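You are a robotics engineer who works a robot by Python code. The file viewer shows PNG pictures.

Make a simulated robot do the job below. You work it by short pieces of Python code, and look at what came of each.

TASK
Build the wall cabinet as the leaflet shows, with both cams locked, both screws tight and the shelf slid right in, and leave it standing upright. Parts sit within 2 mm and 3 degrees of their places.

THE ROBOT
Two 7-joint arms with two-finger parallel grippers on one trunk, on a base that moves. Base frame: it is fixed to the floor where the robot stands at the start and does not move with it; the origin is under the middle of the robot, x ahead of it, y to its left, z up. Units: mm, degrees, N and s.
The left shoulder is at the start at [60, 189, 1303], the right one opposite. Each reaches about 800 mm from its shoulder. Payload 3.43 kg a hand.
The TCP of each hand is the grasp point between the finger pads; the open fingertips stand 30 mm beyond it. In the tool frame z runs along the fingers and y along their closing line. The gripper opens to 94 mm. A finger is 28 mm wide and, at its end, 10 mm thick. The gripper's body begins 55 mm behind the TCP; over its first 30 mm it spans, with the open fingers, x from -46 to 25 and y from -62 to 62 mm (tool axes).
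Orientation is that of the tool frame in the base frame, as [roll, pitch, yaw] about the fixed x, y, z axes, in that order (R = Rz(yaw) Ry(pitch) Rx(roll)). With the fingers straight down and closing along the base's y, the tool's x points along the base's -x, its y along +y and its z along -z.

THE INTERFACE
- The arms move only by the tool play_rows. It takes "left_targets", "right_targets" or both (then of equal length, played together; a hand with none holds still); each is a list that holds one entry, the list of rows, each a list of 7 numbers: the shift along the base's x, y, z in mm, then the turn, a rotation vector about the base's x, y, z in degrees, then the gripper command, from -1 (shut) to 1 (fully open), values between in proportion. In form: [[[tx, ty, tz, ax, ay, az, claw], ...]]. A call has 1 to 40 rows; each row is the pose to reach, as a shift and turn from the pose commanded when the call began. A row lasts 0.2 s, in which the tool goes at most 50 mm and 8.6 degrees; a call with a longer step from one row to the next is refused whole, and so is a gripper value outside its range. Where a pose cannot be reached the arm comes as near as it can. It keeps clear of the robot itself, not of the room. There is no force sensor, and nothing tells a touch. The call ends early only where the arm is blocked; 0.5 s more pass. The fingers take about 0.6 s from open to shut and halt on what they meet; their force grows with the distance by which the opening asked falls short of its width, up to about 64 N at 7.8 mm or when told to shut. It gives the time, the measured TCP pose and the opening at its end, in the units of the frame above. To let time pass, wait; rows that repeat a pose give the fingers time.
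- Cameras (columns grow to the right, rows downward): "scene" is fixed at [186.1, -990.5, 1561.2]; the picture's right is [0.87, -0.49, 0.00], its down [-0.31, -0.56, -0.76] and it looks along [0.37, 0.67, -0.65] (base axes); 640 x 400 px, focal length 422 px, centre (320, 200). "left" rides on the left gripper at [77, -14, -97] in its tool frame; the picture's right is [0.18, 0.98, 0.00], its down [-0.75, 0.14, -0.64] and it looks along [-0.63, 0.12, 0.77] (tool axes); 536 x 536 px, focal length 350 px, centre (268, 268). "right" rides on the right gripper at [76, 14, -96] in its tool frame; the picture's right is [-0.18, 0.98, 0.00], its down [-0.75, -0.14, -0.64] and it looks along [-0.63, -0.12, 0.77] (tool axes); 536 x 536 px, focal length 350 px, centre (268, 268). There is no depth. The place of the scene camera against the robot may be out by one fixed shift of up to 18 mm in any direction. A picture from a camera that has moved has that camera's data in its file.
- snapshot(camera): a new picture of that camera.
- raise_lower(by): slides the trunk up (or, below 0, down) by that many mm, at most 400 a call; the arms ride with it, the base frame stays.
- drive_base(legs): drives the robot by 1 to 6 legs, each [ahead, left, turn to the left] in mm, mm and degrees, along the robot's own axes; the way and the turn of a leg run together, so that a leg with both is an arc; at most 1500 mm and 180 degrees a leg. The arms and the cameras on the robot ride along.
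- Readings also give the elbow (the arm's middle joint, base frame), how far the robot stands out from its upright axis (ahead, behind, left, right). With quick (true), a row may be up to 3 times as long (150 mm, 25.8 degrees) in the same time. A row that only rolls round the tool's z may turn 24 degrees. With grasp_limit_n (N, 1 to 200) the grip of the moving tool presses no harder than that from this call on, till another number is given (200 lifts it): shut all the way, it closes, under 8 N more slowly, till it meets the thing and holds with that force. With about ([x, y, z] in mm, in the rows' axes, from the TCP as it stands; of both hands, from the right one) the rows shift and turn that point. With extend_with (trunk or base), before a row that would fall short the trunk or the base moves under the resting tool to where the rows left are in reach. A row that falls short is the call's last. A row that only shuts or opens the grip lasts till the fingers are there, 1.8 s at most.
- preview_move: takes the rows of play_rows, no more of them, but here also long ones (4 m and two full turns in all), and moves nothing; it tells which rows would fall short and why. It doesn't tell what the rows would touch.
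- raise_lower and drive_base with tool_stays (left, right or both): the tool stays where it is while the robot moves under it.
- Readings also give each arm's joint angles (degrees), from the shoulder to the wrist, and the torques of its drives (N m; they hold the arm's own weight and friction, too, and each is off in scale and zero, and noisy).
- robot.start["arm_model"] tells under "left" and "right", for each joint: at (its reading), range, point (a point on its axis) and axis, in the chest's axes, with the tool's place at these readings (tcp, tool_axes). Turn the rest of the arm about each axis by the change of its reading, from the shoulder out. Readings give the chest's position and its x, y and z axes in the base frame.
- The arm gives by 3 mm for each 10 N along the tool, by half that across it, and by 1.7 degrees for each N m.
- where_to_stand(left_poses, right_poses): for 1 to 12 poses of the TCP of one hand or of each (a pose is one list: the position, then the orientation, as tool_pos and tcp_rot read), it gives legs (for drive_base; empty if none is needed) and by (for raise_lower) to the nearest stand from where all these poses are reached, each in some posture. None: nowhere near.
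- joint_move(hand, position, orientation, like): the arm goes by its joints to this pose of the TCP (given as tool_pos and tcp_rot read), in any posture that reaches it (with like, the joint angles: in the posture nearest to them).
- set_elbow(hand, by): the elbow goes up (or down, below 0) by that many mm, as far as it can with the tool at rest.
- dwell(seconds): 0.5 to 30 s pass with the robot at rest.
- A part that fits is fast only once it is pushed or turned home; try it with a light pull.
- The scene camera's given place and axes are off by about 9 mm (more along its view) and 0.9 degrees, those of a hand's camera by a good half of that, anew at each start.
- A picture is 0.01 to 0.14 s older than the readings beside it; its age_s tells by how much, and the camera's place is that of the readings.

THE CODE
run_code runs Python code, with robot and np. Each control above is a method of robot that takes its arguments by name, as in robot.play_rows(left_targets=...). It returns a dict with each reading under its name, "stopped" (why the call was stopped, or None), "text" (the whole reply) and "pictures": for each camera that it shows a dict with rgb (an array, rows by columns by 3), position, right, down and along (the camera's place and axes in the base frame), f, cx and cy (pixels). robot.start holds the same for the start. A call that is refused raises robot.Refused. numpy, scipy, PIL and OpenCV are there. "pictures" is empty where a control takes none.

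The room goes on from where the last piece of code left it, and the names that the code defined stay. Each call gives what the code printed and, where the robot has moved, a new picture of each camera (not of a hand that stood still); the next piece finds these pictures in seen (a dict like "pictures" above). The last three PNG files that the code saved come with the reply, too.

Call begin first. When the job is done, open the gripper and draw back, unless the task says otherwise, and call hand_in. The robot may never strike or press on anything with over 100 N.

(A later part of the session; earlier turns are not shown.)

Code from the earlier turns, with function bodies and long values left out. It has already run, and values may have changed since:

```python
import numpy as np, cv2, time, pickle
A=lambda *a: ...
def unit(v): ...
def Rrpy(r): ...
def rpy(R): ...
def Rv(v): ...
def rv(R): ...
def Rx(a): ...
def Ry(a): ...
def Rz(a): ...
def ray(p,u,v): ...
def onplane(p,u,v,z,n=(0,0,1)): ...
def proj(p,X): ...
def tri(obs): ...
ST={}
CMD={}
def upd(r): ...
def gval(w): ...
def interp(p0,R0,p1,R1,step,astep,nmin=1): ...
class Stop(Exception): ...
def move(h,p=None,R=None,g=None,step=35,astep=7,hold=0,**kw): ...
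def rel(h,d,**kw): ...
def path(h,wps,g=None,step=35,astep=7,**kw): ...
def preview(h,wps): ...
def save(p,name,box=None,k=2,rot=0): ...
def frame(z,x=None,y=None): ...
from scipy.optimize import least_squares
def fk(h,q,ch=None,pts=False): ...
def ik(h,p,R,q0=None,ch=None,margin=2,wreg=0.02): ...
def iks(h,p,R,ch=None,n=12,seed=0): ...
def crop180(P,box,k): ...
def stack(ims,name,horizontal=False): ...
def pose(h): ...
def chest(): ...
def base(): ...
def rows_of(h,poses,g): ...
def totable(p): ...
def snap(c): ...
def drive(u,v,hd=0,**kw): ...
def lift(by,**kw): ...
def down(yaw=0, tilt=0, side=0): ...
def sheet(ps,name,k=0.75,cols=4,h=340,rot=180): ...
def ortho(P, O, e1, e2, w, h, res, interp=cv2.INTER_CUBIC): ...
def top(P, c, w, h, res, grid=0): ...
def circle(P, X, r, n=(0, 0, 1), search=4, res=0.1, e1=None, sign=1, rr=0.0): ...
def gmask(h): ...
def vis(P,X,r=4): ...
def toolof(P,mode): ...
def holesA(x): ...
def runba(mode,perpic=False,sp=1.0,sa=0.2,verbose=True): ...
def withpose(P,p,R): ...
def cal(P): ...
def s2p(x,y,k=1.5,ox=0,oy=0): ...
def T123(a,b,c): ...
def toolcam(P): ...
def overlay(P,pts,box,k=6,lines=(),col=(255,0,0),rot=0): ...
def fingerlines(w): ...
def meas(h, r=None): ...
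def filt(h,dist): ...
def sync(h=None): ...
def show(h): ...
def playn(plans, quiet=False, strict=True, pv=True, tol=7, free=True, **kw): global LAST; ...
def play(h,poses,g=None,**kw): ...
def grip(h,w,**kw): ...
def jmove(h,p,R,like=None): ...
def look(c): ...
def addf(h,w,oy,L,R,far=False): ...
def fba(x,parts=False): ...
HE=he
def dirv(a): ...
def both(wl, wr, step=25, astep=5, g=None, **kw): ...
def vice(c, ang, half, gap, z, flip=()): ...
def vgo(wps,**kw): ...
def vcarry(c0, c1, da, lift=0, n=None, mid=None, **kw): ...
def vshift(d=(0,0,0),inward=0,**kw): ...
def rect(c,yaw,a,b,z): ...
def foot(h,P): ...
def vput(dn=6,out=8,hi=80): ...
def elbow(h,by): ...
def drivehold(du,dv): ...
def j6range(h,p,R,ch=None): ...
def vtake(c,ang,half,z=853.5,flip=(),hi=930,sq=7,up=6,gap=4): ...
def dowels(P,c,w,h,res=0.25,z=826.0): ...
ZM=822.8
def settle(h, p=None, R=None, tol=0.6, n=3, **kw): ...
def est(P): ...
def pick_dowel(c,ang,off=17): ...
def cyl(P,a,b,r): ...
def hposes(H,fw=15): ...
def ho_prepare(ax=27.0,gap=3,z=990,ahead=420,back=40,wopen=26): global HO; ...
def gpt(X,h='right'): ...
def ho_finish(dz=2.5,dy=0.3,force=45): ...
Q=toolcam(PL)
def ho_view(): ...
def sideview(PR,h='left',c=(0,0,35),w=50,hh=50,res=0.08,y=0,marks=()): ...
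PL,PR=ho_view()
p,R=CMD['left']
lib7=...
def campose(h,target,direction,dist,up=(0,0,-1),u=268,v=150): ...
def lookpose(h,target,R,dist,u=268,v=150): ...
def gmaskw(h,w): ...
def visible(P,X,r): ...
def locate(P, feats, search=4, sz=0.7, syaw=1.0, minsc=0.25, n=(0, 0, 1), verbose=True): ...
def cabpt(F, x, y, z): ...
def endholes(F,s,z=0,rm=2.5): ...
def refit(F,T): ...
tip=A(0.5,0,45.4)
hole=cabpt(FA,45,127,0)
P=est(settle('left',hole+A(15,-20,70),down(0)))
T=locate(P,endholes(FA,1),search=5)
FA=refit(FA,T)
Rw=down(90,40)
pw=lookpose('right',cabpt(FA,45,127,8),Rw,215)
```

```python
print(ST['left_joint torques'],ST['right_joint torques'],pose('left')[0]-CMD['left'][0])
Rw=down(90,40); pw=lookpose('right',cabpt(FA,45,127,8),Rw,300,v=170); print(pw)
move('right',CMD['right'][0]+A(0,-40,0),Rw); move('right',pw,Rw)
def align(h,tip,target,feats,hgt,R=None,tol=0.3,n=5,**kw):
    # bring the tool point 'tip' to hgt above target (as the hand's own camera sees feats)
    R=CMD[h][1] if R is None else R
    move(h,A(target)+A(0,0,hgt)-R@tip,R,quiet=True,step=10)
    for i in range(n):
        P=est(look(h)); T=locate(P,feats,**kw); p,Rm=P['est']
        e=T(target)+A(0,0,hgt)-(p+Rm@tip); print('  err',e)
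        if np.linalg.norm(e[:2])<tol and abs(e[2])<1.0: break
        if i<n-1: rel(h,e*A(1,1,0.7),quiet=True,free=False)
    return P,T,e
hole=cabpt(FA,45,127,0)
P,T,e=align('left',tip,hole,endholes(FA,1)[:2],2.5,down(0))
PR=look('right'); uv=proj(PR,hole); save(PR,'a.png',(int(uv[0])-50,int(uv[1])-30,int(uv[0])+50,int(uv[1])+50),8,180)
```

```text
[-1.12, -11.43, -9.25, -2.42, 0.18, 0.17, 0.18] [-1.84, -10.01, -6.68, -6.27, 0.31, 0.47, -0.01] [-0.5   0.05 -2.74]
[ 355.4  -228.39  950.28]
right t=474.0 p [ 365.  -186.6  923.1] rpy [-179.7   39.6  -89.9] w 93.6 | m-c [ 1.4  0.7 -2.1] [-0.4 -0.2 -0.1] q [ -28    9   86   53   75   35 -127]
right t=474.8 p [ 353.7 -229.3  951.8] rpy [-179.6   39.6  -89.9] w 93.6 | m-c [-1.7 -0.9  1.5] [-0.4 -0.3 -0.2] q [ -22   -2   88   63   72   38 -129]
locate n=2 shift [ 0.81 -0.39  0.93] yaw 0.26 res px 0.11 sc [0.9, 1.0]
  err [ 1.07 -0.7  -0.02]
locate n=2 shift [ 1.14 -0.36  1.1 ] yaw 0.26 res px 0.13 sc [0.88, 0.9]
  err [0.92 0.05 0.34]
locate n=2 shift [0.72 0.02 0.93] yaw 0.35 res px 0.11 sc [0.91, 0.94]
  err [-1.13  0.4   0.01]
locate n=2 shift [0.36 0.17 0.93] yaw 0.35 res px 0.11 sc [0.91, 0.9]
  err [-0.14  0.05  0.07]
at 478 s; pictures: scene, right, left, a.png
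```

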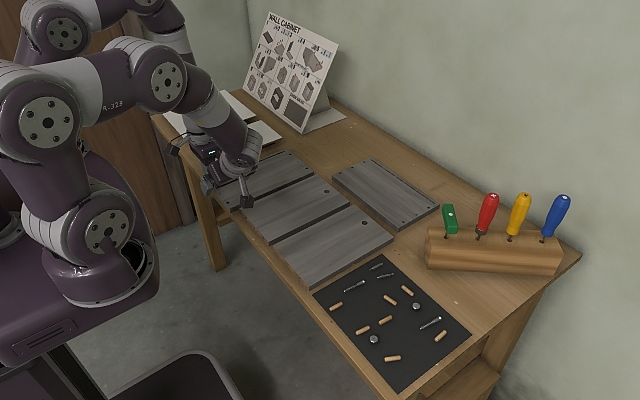

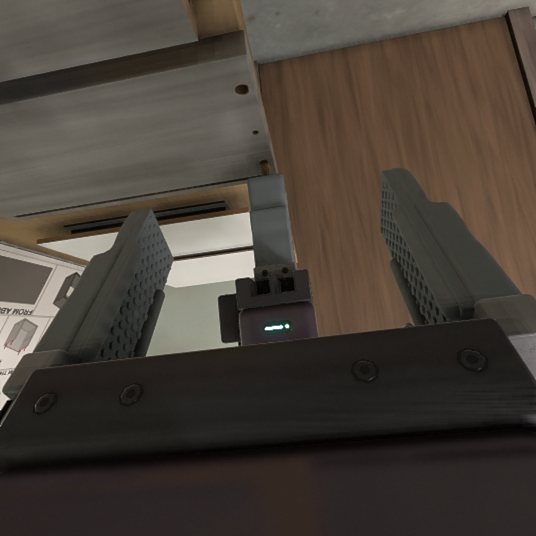

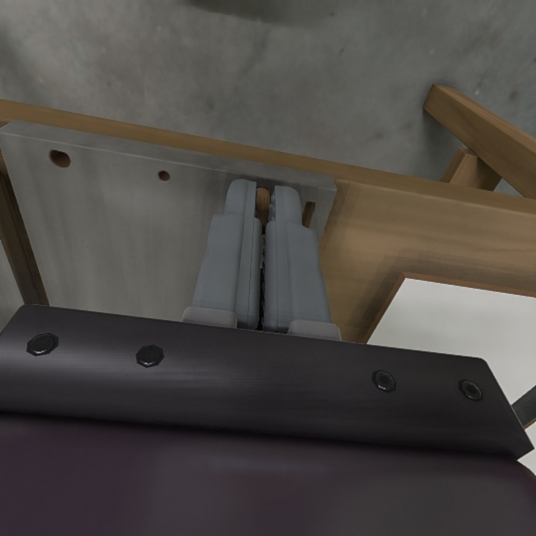

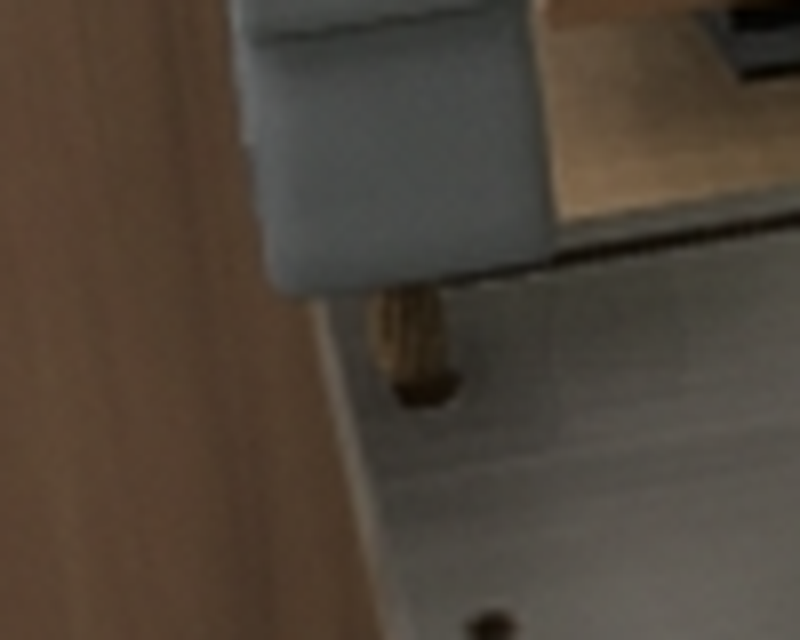

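```python
def press(h,d,steps,stop=8,verbose=True,**kw):
    # step along d; returns the log of (commanded travel, real travel)
    d=unit(d); c0=CMD[h][0].copy(); log=[]
    m0=toolof(snap(h),'avg')[0]; m0=(m0+c0)/2; tq0=A(ST[h+'_joint torques'])
    for s in steps:
        move(h,c0+d*s,quiet=True,free=False,tol=30,step=3,**kw); m=toolof(snap(h),'avg')[0]
        t=(m-m0)@d; lat=(m-m0)-d*t; log.append((s,t))
        if verbose: print('  cmd %.1f real %.1f give %.1f lat'%(s,t,s-t),lat.round(1),'F',force(h,tq0).round(0))
        if s-t>stop: break
    return log
def jac(h):
    q=A(ST[h+'_joint angles']); p,R=fk(h,q); J=np.zeros((6,7))
    for i in range(7):
        dq=q.copy(); dq[i]+=0.1; p2,R2=fk(h,dq); J[:3,i]=(p2-p)/1000/np.radians(0.1); J[3:,i]=rv(R2@R.T)/0.1
    return J
def force(h,tq0):
    J=jac(h)[:3]; w=A(1,1,1,1.5,4,4,4); dt=(A(ST[h+'_joint torques'])-tq0)
    return np.linalg.lstsq((J*w).T,dt*w,rcond=None)[0]
press('left',(0,0,-1),[2,4,6,8,10,12,14,16,18,20,22],stop=7)
PR=look('right'); uv=proj(PR,hole); save(PR,'a.png',(int(uv[0])-50,int(uv[1])-30,int(uv[0])+50,int(uv[1])+50),8,180)
```

```text
cmd 2.0 real 1.9 give 0.1 lat [0.  0.4 0. ] F [ 0. -1. -1.]
  cmd 4.0 real 3.3 give 0.7 lat [0.8 0.3 0. ] F [ 0. -1. -0.]
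  cmd 6.0 real 4.5 give 1.5 lat [0.5 0.4 0. ] F [-1.  0. -2.]
  cmd 8.0 real 6.0 give 2.0 lat [0.5 0.1 0. ] F [-1. -1. -6.]
  cmd 10.0 real 6.2 give 3.8 lat [-0.1 -0.3  0. ] F [-1. -1. -9.]
  cmd 12.0 real 8.0 give 4.0 lat [-0.5  0.1  0. ] F [-1. -1. -9.]
  cmd 14.0 real 9.2 give 4.8 lat [-0.4  0.2  0. ] F [ -1.  -1. -12.]
  cmd 16.0 real 10.3 give 5.7 lat [-0.2  0.2  0. ] F [ -0.  -1. -16.]
  cmd 18.0 real 11.7 give 6.3 lat [0.2 1.2 0. ] F [ -0.  -1. -18.]
  cmd 20.0 real 11.8 give 8.2 lat [0.1 0.9 0. ] F [ -0.  -2. -19.]
at 482 s; pictures: scene, left, a.png
```

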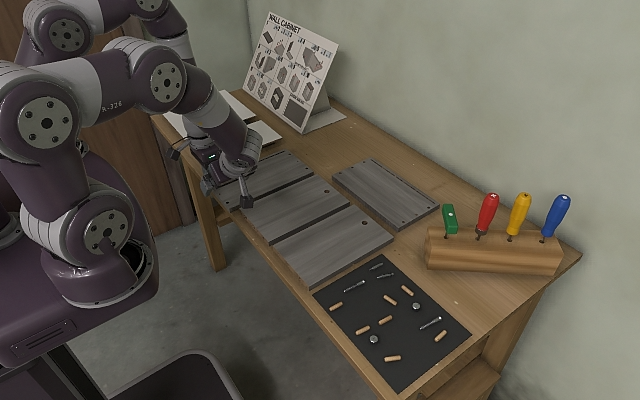

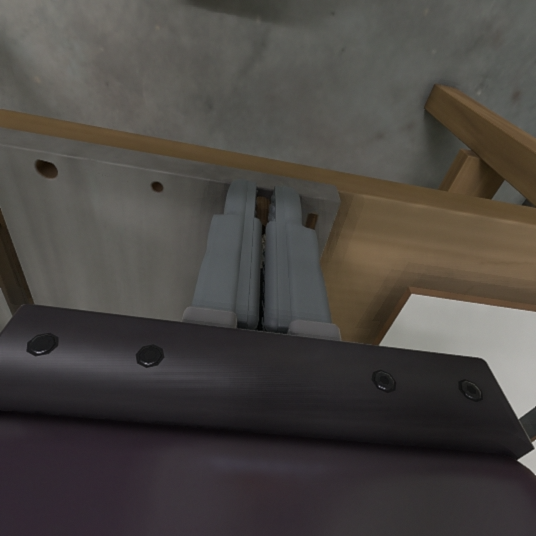

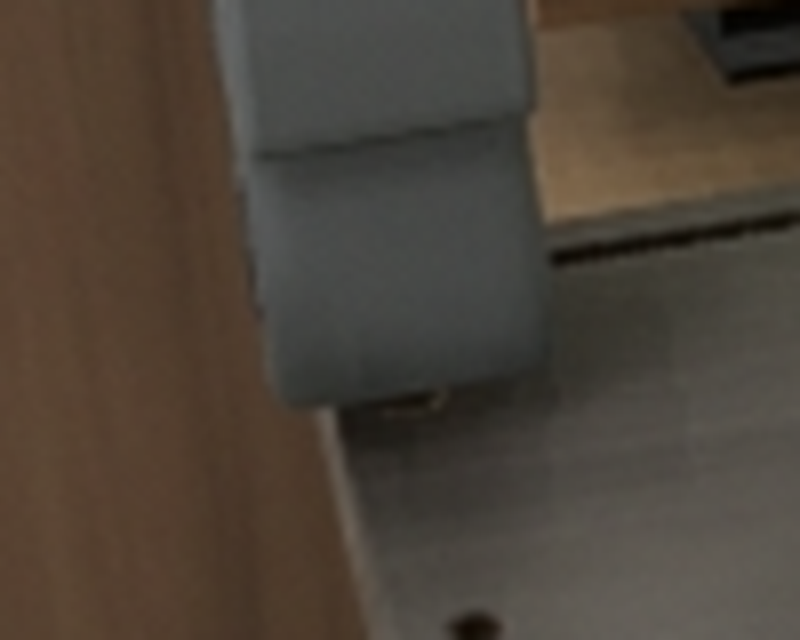

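```python
tq0=A(ST['left_joint torques'])
for i in range(4):
    rel('left',[0,0,-2],quiet=True,free=False,tol=30); P=look('left'); print(CMD['left'][0][2].round(1),P['est'][0].round(1),force('left',tq0).round(0),ST['left_grip_width'])
```

```text
861.9 [363.3 -85.2 870.5] [ 0.  0. -2.] 6.3
859.9 [364.2 -84.6 868.1] [ 1. -1. -5.] 6.4
857.9 [364.5 -85.6 867.3] [ 1. -0. -5.] 6.4
855.9 [363.3 -85.  866. ] [ 1. -0. -6.] 6.4
at 484 s; pictures: scene, left
```

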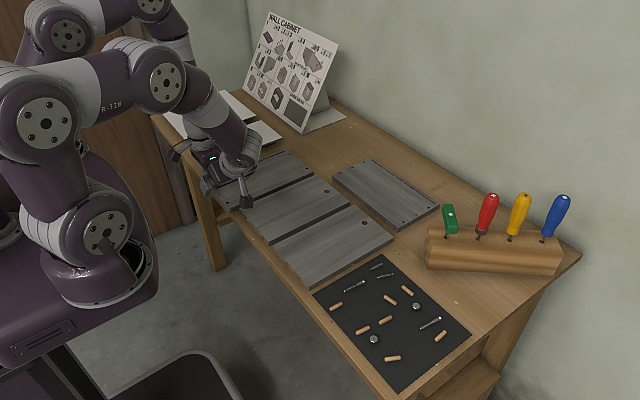

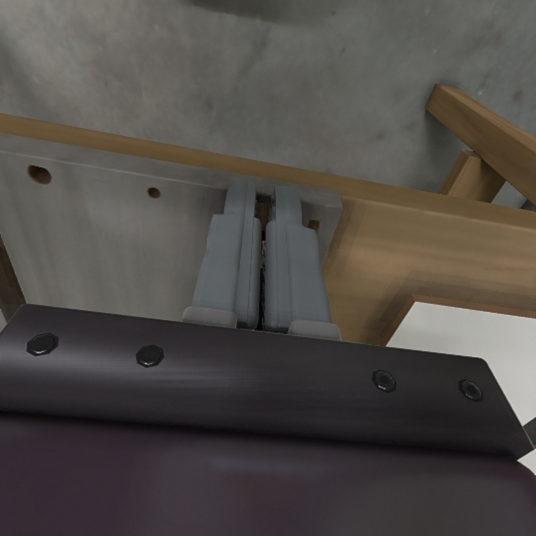

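```python
rel('left',[0,0,10],quiet=True,free=False,tol=30,step=5); grip('left',30); rel('left',[0,0,40],quiet=True)
def standing(P,X,name=None,w=30,hh=50,res=0.08):
    # ortho view of the vertical plane through X facing the camera
    d=(A(X)-P['position'])*A(1,1,0); d=unit(d); e=np.cross(d,[0,0,1])
    im=ortho(P,A(X)+A(0,0,hh/2-8),e,(0,0,-1),w,hh,res).copy(); H,W=im.shape[:2]
    for z in range(-5,int(hh-8),5):
        y=int(round((hh/2-8-z)/res+(H-1)/2)); cv2.putText(im,'%d'%z,(2,y+4),0,0.4,(255,255,0),1)
        for x in (-10,-5,0,5,10): cv2.drawMarker(im,(int(round(x/res+(W-1)/2)),y),(0,255,255),cv2.MARKER_CROSS,5,1)
    return im
PR=est(look('right')); i1=standing(PR,hole)
grip('left',0,grasp_limit_n=60)
settle('left',hole+A(0,0,30+25),step=8)
press('left',(0,0,-1),[3,6,9,12,15,17,19,21,23],stop=13)
print(look('left')['est'][0])
move('left',hole+A(0,0,75),step=8,quiet=True)
PR=est(look('right')); stack([i1,standing(PR,hole)],'a.png',True); print(PR['position'])
```

```text
cmd 3.0 real 3.4 give -0.4 lat [-0.5  0.6  0. ] F [ 1.  1. -2.]
  cmd 6.0 real 6.3 give -0.3 lat [-0.1  0.   0. ] F [ 1.  1. -4.]
  cmd 9.0 real 6.5 give 2.5 lat [-0.1  0.3  0. ] F [  2.   0. -10.]
  cmd 12.0 real 6.7 give 5.3 lat [-0.2  0.2  0. ] F [  2.  -2. -18.]
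  cmd 15.0 real 5.9 give 9.1 lat [0.2 0.1 0. ] F [  4.  -0. -26.]
  cmd 17.0 real 5.9 give 11.1 lat [0.2 0.1 0. ] F [  5.   1. -31.]
  cmd 19.0 real 5.7 give 13.3 lat [ 0.6 -0.1  0. ] F [  5.   0. -35.]
[363.13 -84.87 885.42]
[ 339.58 -354.99  977.03]
at 493 s; pictures: scene, left, a.png
```

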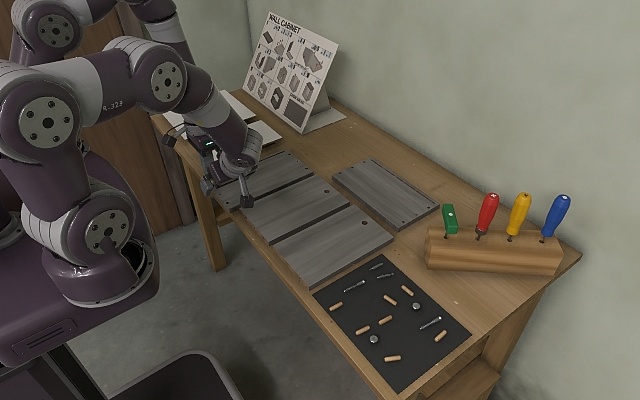

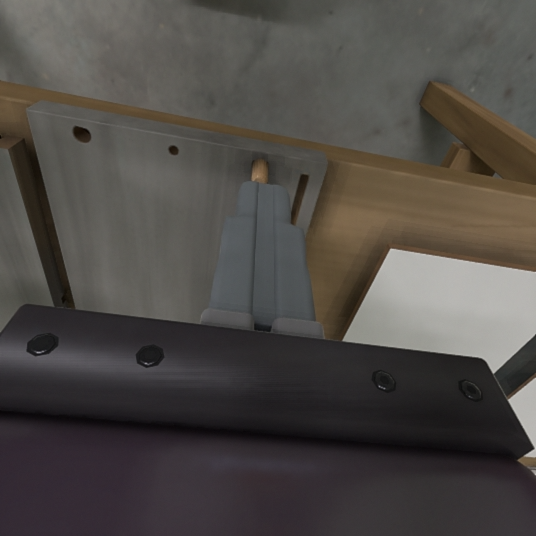

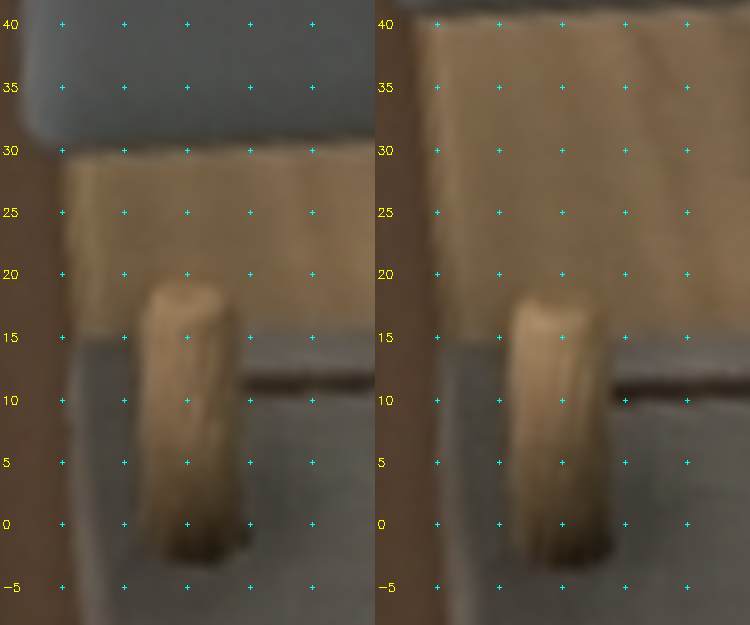

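```python
lib8 = r'''
def hand_boxes(h,w):
    s=-1 if h=='left' else 1; B=[]
    for k in (1,-1):
        B.append((A(0,k*(w/2+5),16.5),A(14,5,13.5),'finger')); B.append((A(0,k*(w/2+9),-26),A(15,9,29),'finger'))
    B.append((A(-10.5,0,-82),A(35.5,62,27),'body')); B.append((A(-8,0,-130),A(48,44,22),'body'))
    B.append((A(0,0,-195),A(46,46,50),'wrist')); B.append((A(90,s*15,-112),A(27,24,27),'camera')); B.append((A(60,s*10,-140),A(25,12,18),'camera'))
    return B
def boxpts(c,e,d=14):
    ax=[np.linspace(-a,a,max(2,int(np.ceil(2*a/d))+1)) for a in e]
    G=np.stack(np.meshgrid(*ax,indexing='ij'),-1).reshape(-1,3)
    return c+G[(np.abs(np.abs(G)-e)<1e-6).any(1)]
def boxdist(X,c,e):
    q=np.abs(X-c)-e; return np.linalg.norm(np.maximum(q,0),axis=-1)+np.minimum(q.max(-1),0)
_hp={}
def hand_pts(h,w):
    k=(h,int(w))
    if k not in _hp:
        B=hand_boxes(h,w); P=[boxpts(c,e) for c,e,n in B]; _hp[k]=(np.concatenate(P),np.concatenate([[b[2]]*len(p) for b,p in zip(B,P)]))
    return _hp[k]
OBST={}
def obst(name,c,e,yaw=0,fingers=True): OBST[name]=(A(c),A(e),Rz(yaw),fingers)
obst('table',(647,-190,800),(293,622,19),0,False); obst('wall',(1000,0,1200),(52,2000,1200))
obst('block',(752,-702,856),(150,40,37),-40.4); obst('green',(675,-632,925),(13,38,35),-38); obst('red',(726,-681,955),(17,17,64)); obst('yellow',(778,-725,955),(17,17,64)); obst('blue',(830,-770,955),(17,17,64))
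obst('leaflet1',(830,218,865),(98,208,45)); obst('leaflet2',(850,218,955),(70,208,45)); obst('leaflet3',(865,218,1045),(35,208,45)); obst('leftwall',(400,620,1200),(1000,50,1200))
def clearance(poses,ws,skip=()):
    # poses: {hand:(p,R)}; returns (distance, what)
    best=(1e9,''); W={}
    for h in poses:
        X,nm=hand_pts(h,ws[h]); p,R=poses[h]; W[h]=(X@R.T+p,nm)
    if 'hands' not in skip:
        p,R=poses['right']; X=(W['left'][0]-p)@R
        for c,e,n in hand_boxes('right',ws['right']):
            d=boxdist(X,c,e)
            if n=='finger' and 'fingers' in skip: d=d+1e3*(W['left'][1]=='finger')
            i=d.argmin()
            if d[i]<best[0]: best=(d[i],'left %s - right %s'%(W['left'][1][i],n))
    for name,(c,e,R,fing) in OBST.items():
        if name in skip: continue
        for h in poses:
            if (h+':'+name) in skip: continue
            d=boxdist((W[h][0]-c)@R,0,e)
            if not fing or ('f:'+name) in skip: d=d+1e3*(W[h][1]=='finger')
            i=d.argmin()
            if d[i]<best[0]: best=(d[i],'%s %s - %s'%(h,W[h][1][i],name))
    return best
SKIP=set()
if '_playn' not in globals(): _playn=playn
def playn(plans,skip=(),margin=5,**kw):
    hs=list(plans); N=len(plans[hs[0]][0]); sk=set(skip)|SKIP
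    cur={h:CMD[h] for h in CMD}; w0={h:ST[h+'_grip_width'] for h in CMD}
    d0=clearance(cur,w0,sk)[0]
    for i in range(N):
        ws=dict(w0)
        for h in hs: cur[h]=plans[h][0][i]; ws[h]=max(w0[h],(plans[h][1][i]+1)*47)
        d,what=clearance(cur,ws,sk)
        if d<margin and d<d0-0.7: print('CLEARANCE row',i,'%.1f'%d,what); raise Stop('clearance')
    return _playn(plans,**kw)
'''
open('lib8.py','w').write(lib8); exec(lib8)
def ho_prepare(ax=27.0,gap=3,z=990,ahead=420,back=40,wopen=26,xoff=0):
    global HO
    b=base(); H=A(b[0]+ahead,b[1],z); Rg,Rr=hposes(H)
    pg=H-Rg@A(14+gap,0,ax); pr=H-Rr@A(xoff,0,30)
    HO=dict(H=H,Rg=Rg,Rr=Rr,pg=pg,pr=pr)
    move('left',pr-Rr[:,2]*back+A(0,60,0),down(-90,20),g=gval(wopen),quiet=True); move('left',pr-Rr[:,2]*back,Rr,quiet=True)
    path('right',[(A(CMD['right'][0][0],CMD['right'][0][1],z+10),None),(pg+A(0,-70,0),down(-90,-15)),(pg,Rg)],quiet=True)
    settle('right',pg,Rg); settle('left',pr-Rr[:,2]*back,Rr)
def ho_enter(dz=0):
    Rr=HO['Rr']
    move('left',HO['pr']+Rr@A(0,0.3,-6),step=12,quiet=True,free=False,skip=['fingers']); settle('left',HO['pr']+Rr@A(0,0.3,dz),step=3,skip=['fingers'])
    PL=est(look('left')); PR=est(look('right'))
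    return overlay(PR,[],(200,110,320,230),5,[[gpt(X,'left') for X in L] for L in fingerlines(ST['left_grip_width']+1.7)])
def ho_finish(dz=1.0,dy=0.0,force=60):
    Rr=HO['Rr']; Rg=HO['Rg']
    if dz or dy: rel('left',Rr@A(0,dy,dz),step=3,quiet=True,free=False,skip=['fingers'])
    w=grip('left',0,grasp_limit_n=force,skip=['fingers']); print('left width',w)
    if w<2.5: raise Stop('nothing in the left hand')
    grip('right',40,skip=['fingers'])
    rel('right',-Rg[:,2]*22,step=12,quiet=True,skip=['fingers']); grip('right',94,skip=['fingers']); print('left width after',ST['left_grip_width'])
def to_mat(bu=30,bv=-400):
    move('left',A(CMD['left'][0][0]+0,CMD['left'][0][1],1000),quiet=True)
    move('right',A(base()[0]+420,base()[1]-150,1000),down(0),quiet=True)
    drive(bu,bv,0)
to_mat()
P0,P1,P2=pick_dowel((398,-599),-4)
ho_prepare(); i1=ho_enter(); ho_finish(); PL,PR=ho_view()
stack([i1,sideview(PR),sideview(PR,y=-10)],'a.png',True)
```

```text
base [  27.59 -398.26    0.5 ] None stands out [466.0, 264.0, 263.0, 261.0]
[(array([ 395.48, -599.17]), np.float64(-4.814152237492284), np.float64(32.42103791061122), np.float64(8.22567232853146))]
width 6.4 [ 1.46 -0.36 -0.8 ]
width 6.4
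left width 5.9
left width after 5.9
at 532 s; pictures: scene, right, left, a.png
```

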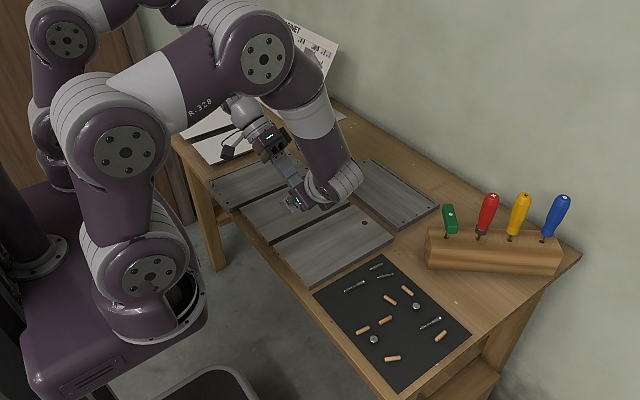

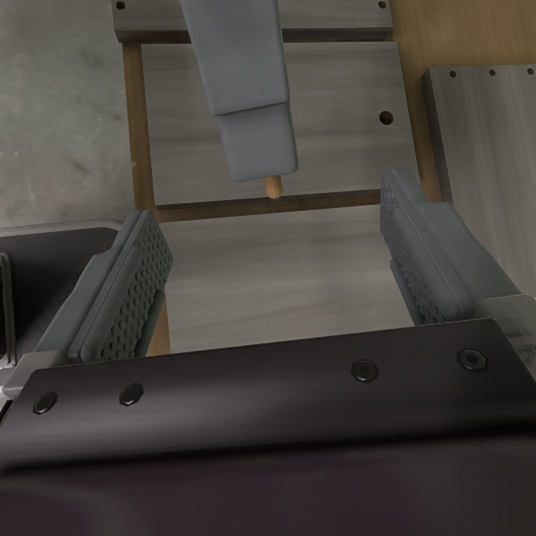

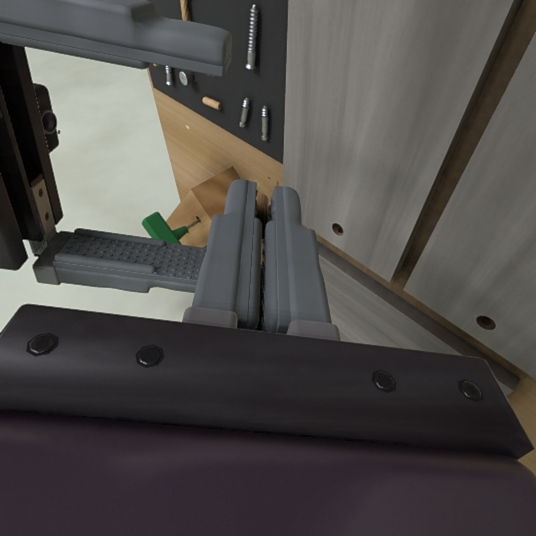

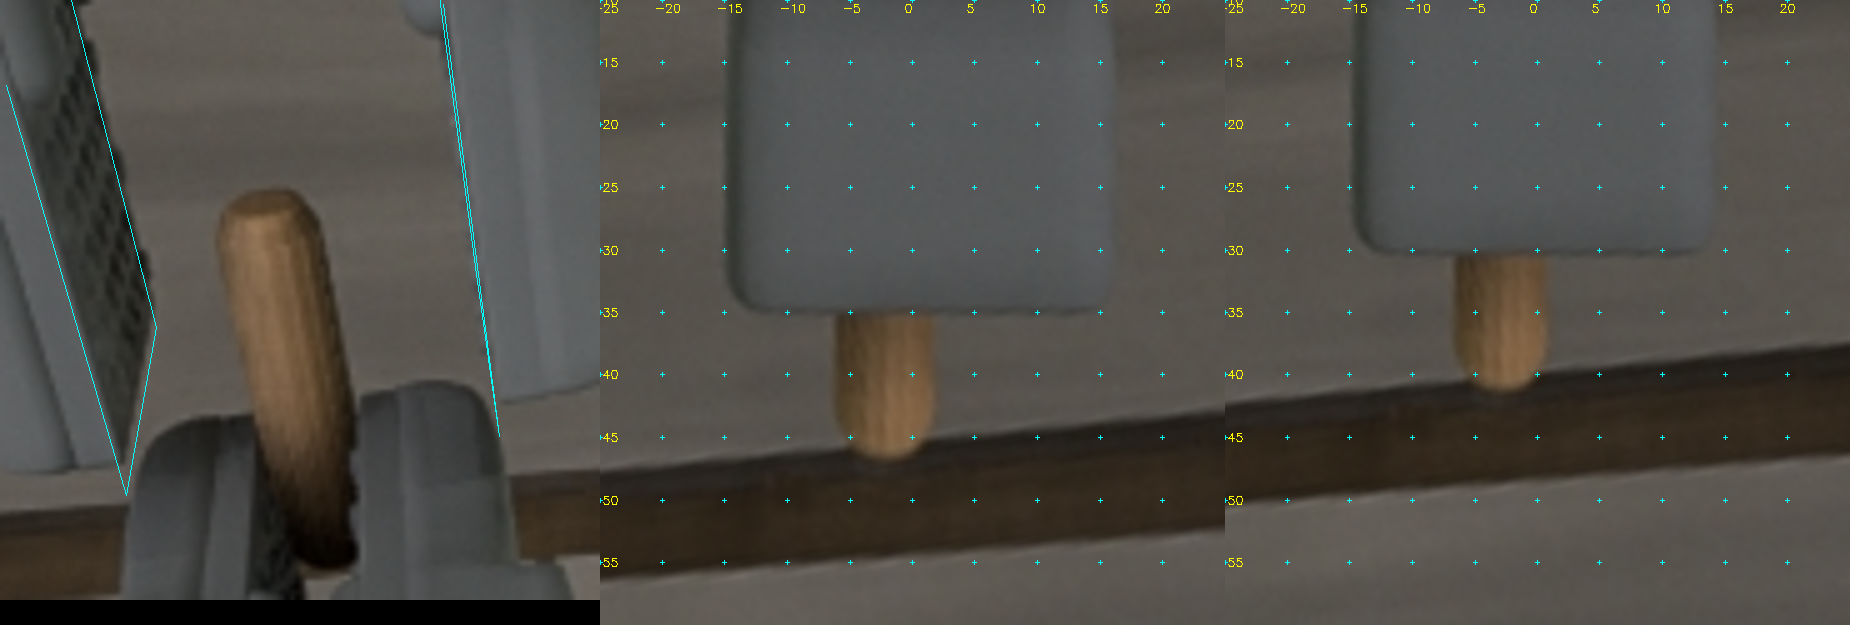

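```python
def ho_leave():
    move('left',CMD['left'][0]+A(0,70,20),quiet=True,skip=['fingers'])
    b=base(); move('left',[b[0]+390,b[1]+240,max(980,CMD['left'][0][2]-40)],down(0),quiet=True)
    move('right',CMD['right'][0]+A(0,-50,0),down(-20,0),quiet=True)
def align(h,tip,target,feats,hgt,R=None,tol=0.35,n=6,skip=(),**kw):
    R=CMD[h][1] if R is None else R
    move(h,A(target)+A(0,0,hgt)-R@tip,R,quiet=True,step=10,skip=skip)
    for i in range(n):
        P=est(look(h)); T=locate(P,feats,verbose=(i==0),**kw); p,Rm=P['est']
        e=T(target)+A(0,0,hgt)-(p+Rm@tip); print('  err',e)
        if np.linalg.norm(e[:2])<tol and abs(e[2])<1.0: break
        if i<n-1: rel(h,e*A(0.8,0.8,0.7),quiet=True,free=False,skip=skip)
    return P,T,e
def put_dowel(tip,s,a,feats,allfeats,z0=0,depth=11,yaw=0):
    global FA
    hole=cabpt(FA,45*a,127*s,z0); R=down(yaw)
    move('left',hole+A(0,0,100),R,quiet=True)
    P=est(settle('left',hole+dirv(yaw)*15+A(0,0,tip[2]+22),R)); T=locate(P,allfeats(FA),search=5,syaw=0.5); FA=refit(FA,T); print('FA',FA)
    hole=cabpt(FA,45*a,127*s,z0)
    P,T,e=align('left',tip,hole,feats(FA),2.5,R,syaw=0.15,sz=0.5)
    log=press('left',(0,0,-1),[3,6,9],stop=4.6)
    if log[-1][1]<4.5: raise Stop('dowel did not enter')
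    log2=press('left',(0,0,-1),[4,8,11,14],stop=8)
    m=look('left')['est'][0]; print('tip depth about',hole[2]-(m[2]-tip[2]))
    move('left',[CMD['left'][0][0],CMD['left'][0][1],m[2]],quiet=True,free=False,tol=30,step=5); grip('left',30); rel('left',[0,0,35],quiet=True)
    return hole
def seat_dowel(hole,proud=19,yaw=0,start=6):
    grip('left',0,grasp_limit_n=60); settle('left',hole+A(0,0,30+proud+start),down(yaw),step=8)
    press('left',(0,0,-1),[start,start+5,start+9,start+12,start+14,start+16,start+18,start+20,start+22,start+24,start+26],stop=12)
    m=look('left')['est'][0]; print('proud',m[2]-30-hole[2])
    move('left',hole+A(0,0,30+proud+30),step=8,quiet=True)
ho_leave(); drive(-10,-300,0)
tip=A(-1.95,0,45.1)
hole=put_dowel(tip,1,-1,lambda F:endholes(F,1)[1:2],lambda F:endholes(F,1)[:2]+endholes(F,-1))
seat_dowel(hole)
```

```text
base [  -5.05 -299.47    0.9 ] None stands out [460.0, 258.0, 286.0, 267.0]
locate n=2 shift [-0.93 -0.14 -0.07] yaw 0.43 res px 0.05 sc [1.05, 0.89]
FA [ 488.55 -129.06   90.18]
locate n=1 shift [-0.63 -0.28  0.  ] yaw 0.00 res px 0.00 sc [0.8]
  err [-0.01 -1.12 -2.41]
  err [-0.21 -0.6  -1.3 ]
  err [ 0.07 -0.33 -0.39]
  cmd 3.0 real 2.6 give 0.4 lat [ 1.1 -0.4  0. ] F [-0. -0.  2.]
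  cmd 6.0 real 4.4 give 1.6 lat [1.6 0.2 0. ] F [ 1.  2. -3.]
  cmd 9.0 real 6.7 give 2.3 lat [-0.1  0.7  0. ] F [-1.  0. -6.]
  cmd 4.0 real 0.9 give 3.1 lat [-0.5 -0.7  0. ] F [ 1. -4. -5.]
  cmd 8.0 real 3.3 give 4.7 lat [-0.4 -0.8  0. ] F [  4.   2. -11.]
  cmd 11.0 real 6.5 give 4.5 lat [-0.5 -0.1  0. ] F [ 3.  0. -4.]
  cmd 14.0 real 8.3 give 5.7 lat [ 0.2 -0.8  0. ] F [  3.  -1. -10.]
tip depth about 14.984246568474532
  cmd 6.0 real 6.1 give -0.1 lat [ 0.1 -0.   0. ] F [-0.  1.  1.]
  cmd 11.0 real 6.5 give 4.5 lat [0.3 0.2 0. ] F [  3.  -1. -14.]
  cmd 15.0 real 6.9 give 8.1 lat [ 1.  -0.1  0. ] F [ -0.  -5. -23.]
  cmd 18.0 real 6.0 give 12.0 lat [1.6 0.6 0. ] F [ -0.  -2. -30.]
  cmd 20.0 real 6.1 give 13.9 lat [1.5 0.6 0. ] F [  0.  -2. -37.]
proud 19.464997565305794
at 557 s; pictures: scene, right, left
```

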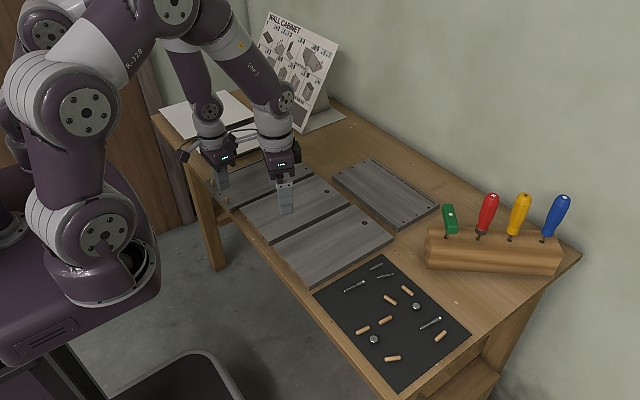

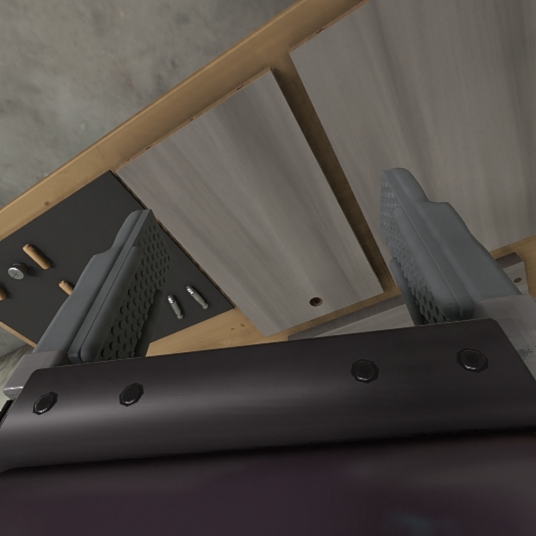

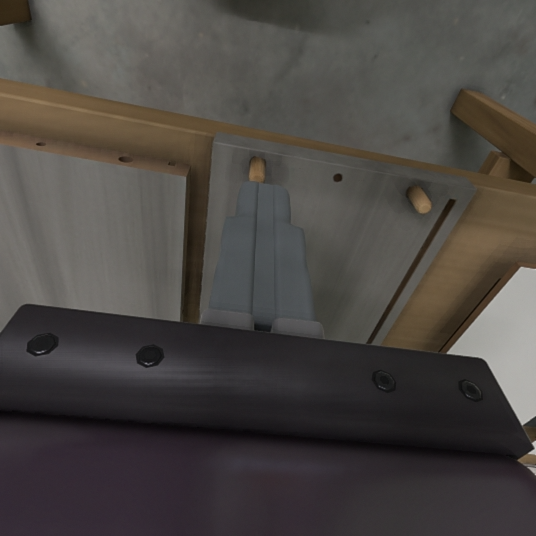

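```python
to_mat(60,-430); grip('right',22)
move('right',[535,-598,915],down(-19),quiet=True)
P=est(settle('right',[552,-604,874],down(-19)))
stack([top(P,A(533,-590,826.5),64,56,0.06,5)],'a.png')
```

```text
base [  56.32 -424.01   -0.5 ] None stands out [469.0, 253.0, 266.0, 266.0]
at 568 s; pictures: scene, right, left, a.png
```

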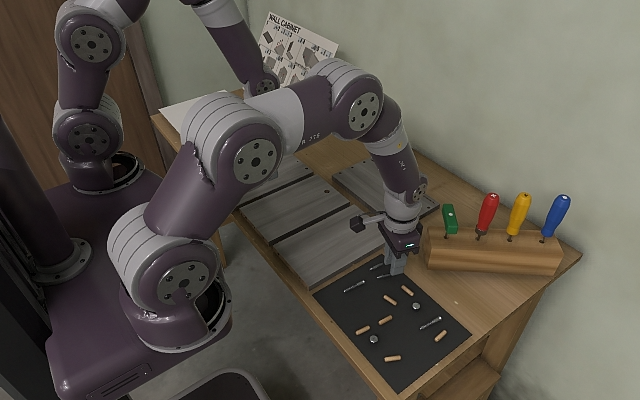

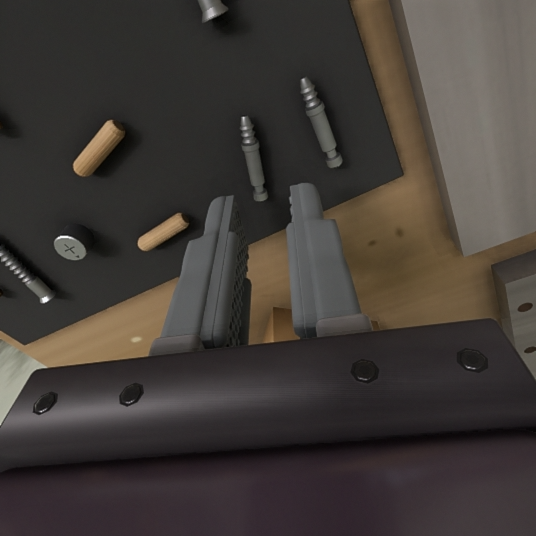

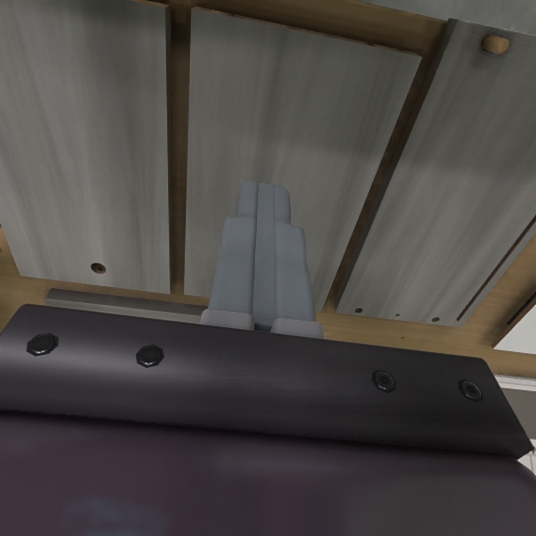

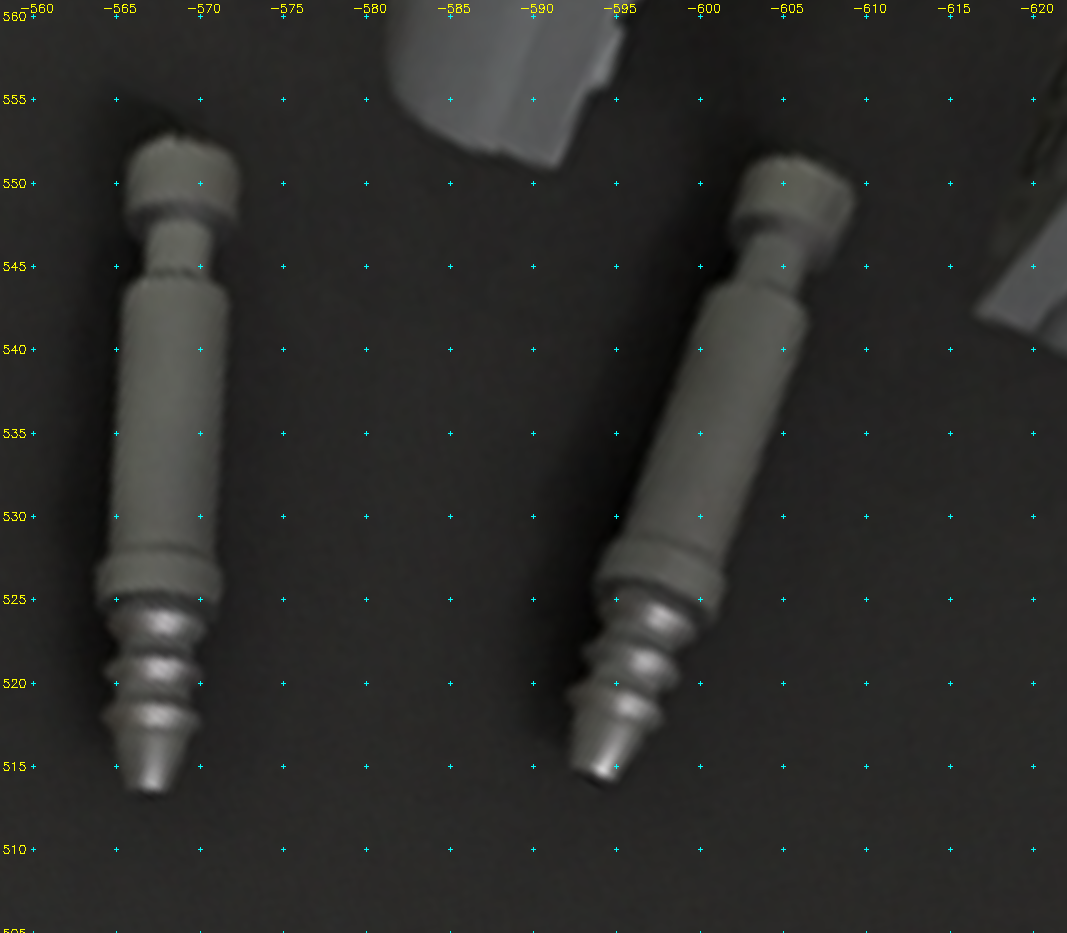

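```python
def pick_rod(tipxy,headxy,hold,force=25,z=None,w=22):
    h='right'; a=np.degrees(np.arctan2(headxy[1]-tipxy[1],headxy[0]-tipxy[0])); grip(h,w)
    tgt=A(tipxy[0],tipxy[1],ZM+31.0 if z is None else z)+dirv(a)*(hold-14)
    move(h,tgt+A(0,0,18),down(a),quiet=True,step=15)
    settle(h,tgt+A(0,0,4),down(a),step=8); move(h,tgt,quiet=True,free=False,step=2)
    w=grip(h,0,grasp_limit_n=force); P1=look(h); print('width',w,P1['est'][0]-tgt)
    rel(h,[0,0,20],step=7,quiet=True); rel(h,[0,0,60],quiet=True)
    P2=look(h); print('width',ST['right_grip_width']); return P1,P2
def ho_prepare(ax=27.0,gap=3,z=990,ahead=420,back=40,wopen=26,xoff=0,side=1):
    global HO
    b=base(); H=A(b[0]+ahead,b[1],z); Rg,Rr=hposes(H)
    if side<0: Rg=Rg@Rz(180)
    pg=H-Rg@A(side*(14+gap),0,ax); pr=H-Rr@A(xoff,0,30)
    HO=dict(H=H,Rg=Rg,Rr=Rr,pg=pg,pr=pr,side=side)
    move('left',pr-Rr[:,2]*back+A(0,60,0),down(-90,20),g=gval(wopen),quiet=True); move('left',pr-Rr[:,2]*back,Rr,quiet=True)
    path('right',[(A(CMD['right'][0][0],CMD['right'][0][1],z+10),None),(pg+A(0,-70,0),down(-90*side,-15*side)),(pg,Rg)],quiet=True)
    settle('right',pg,Rg); settle('left',pr-Rr[:,2]*back,Rr)
P1,P2=pick_rod((514.5,-593.5),(550,-606.1),19)
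ho_prepare(ax=27.3,side=-1); show('right')
PL=est(look('left')); PR=est(look('right'))
stack([overlay(toolcam(P2),[],(210,160,330,280),5,cyl(toolcam(P2),(5,0,27.3),(-32.7,0,27.3),3.4)),overlay(PL,[],(200,110,320,230),5,cyl(PL,gpt((5,0,27.3)),gpt((-32.7,0,27.3)),3.4))],'a.png',True)
```

```text
width 5.8 [-0.23  0.55 -0.89]
width 5.8
right t=587.5 p [ 474.6 -455.2  997.3] rpy [-158.9   43.2  -75.5] w 5.8 | m-c [ 0.1 -0.   0.1] [ 0.1 -0.1 -0.1] q [  -4    0   72   80   80   45 -162]
at 588 s; pictures: scene, right, left, a.png
```

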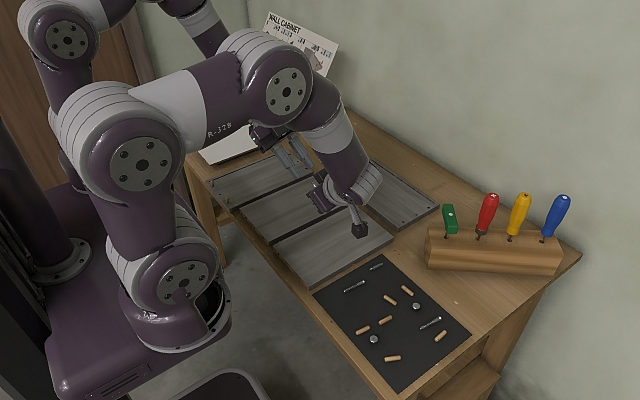

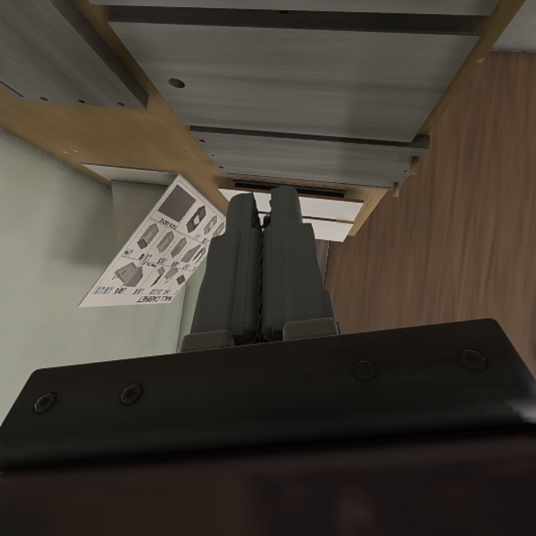

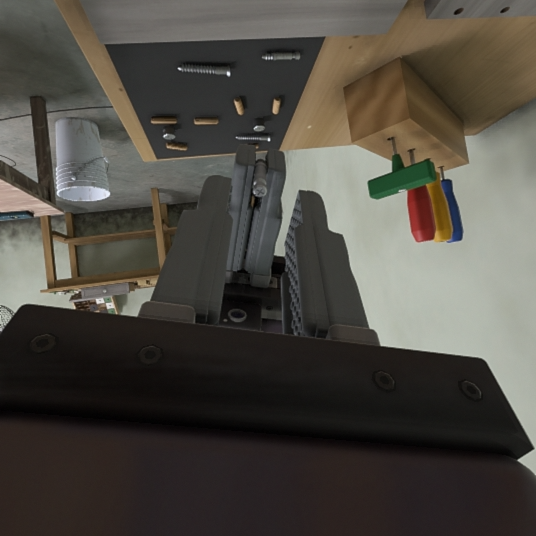

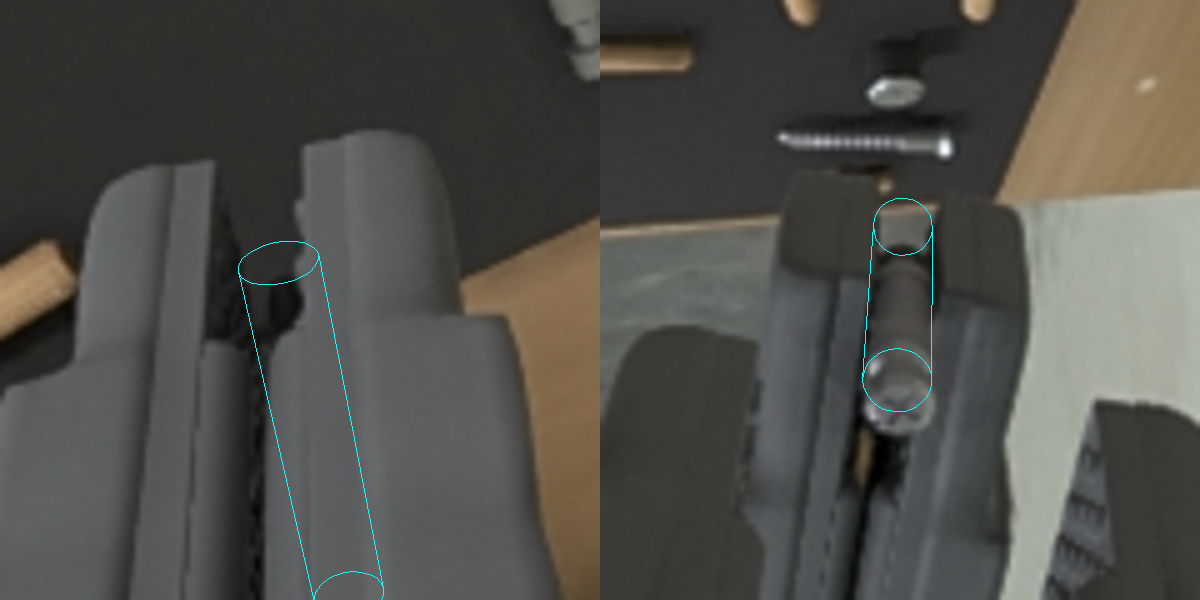

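```python
HO['pr']=HO['pr']+HO['Rr']@A(-1.8,-0.3,0)
i1=ho_enter(); ho_finish(dz=0.5); PL,PR=ho_view()
p,R=CMD['left']; print('cam in left tool frame',R.T@(PR['position']-p))
stack([sideview(PR,c=(0,0,38)),sideview(PR,c=(0,0,38),y=-4),sideview(PR,c=(0,0,38),y=-10)],'a.png',True)
```

```text
left width 4.3
left width after 4.3
cam in left tool frame [  14.94 -148.25  125.9 ]
at 596 s; pictures: scene, right, left, a.png
```

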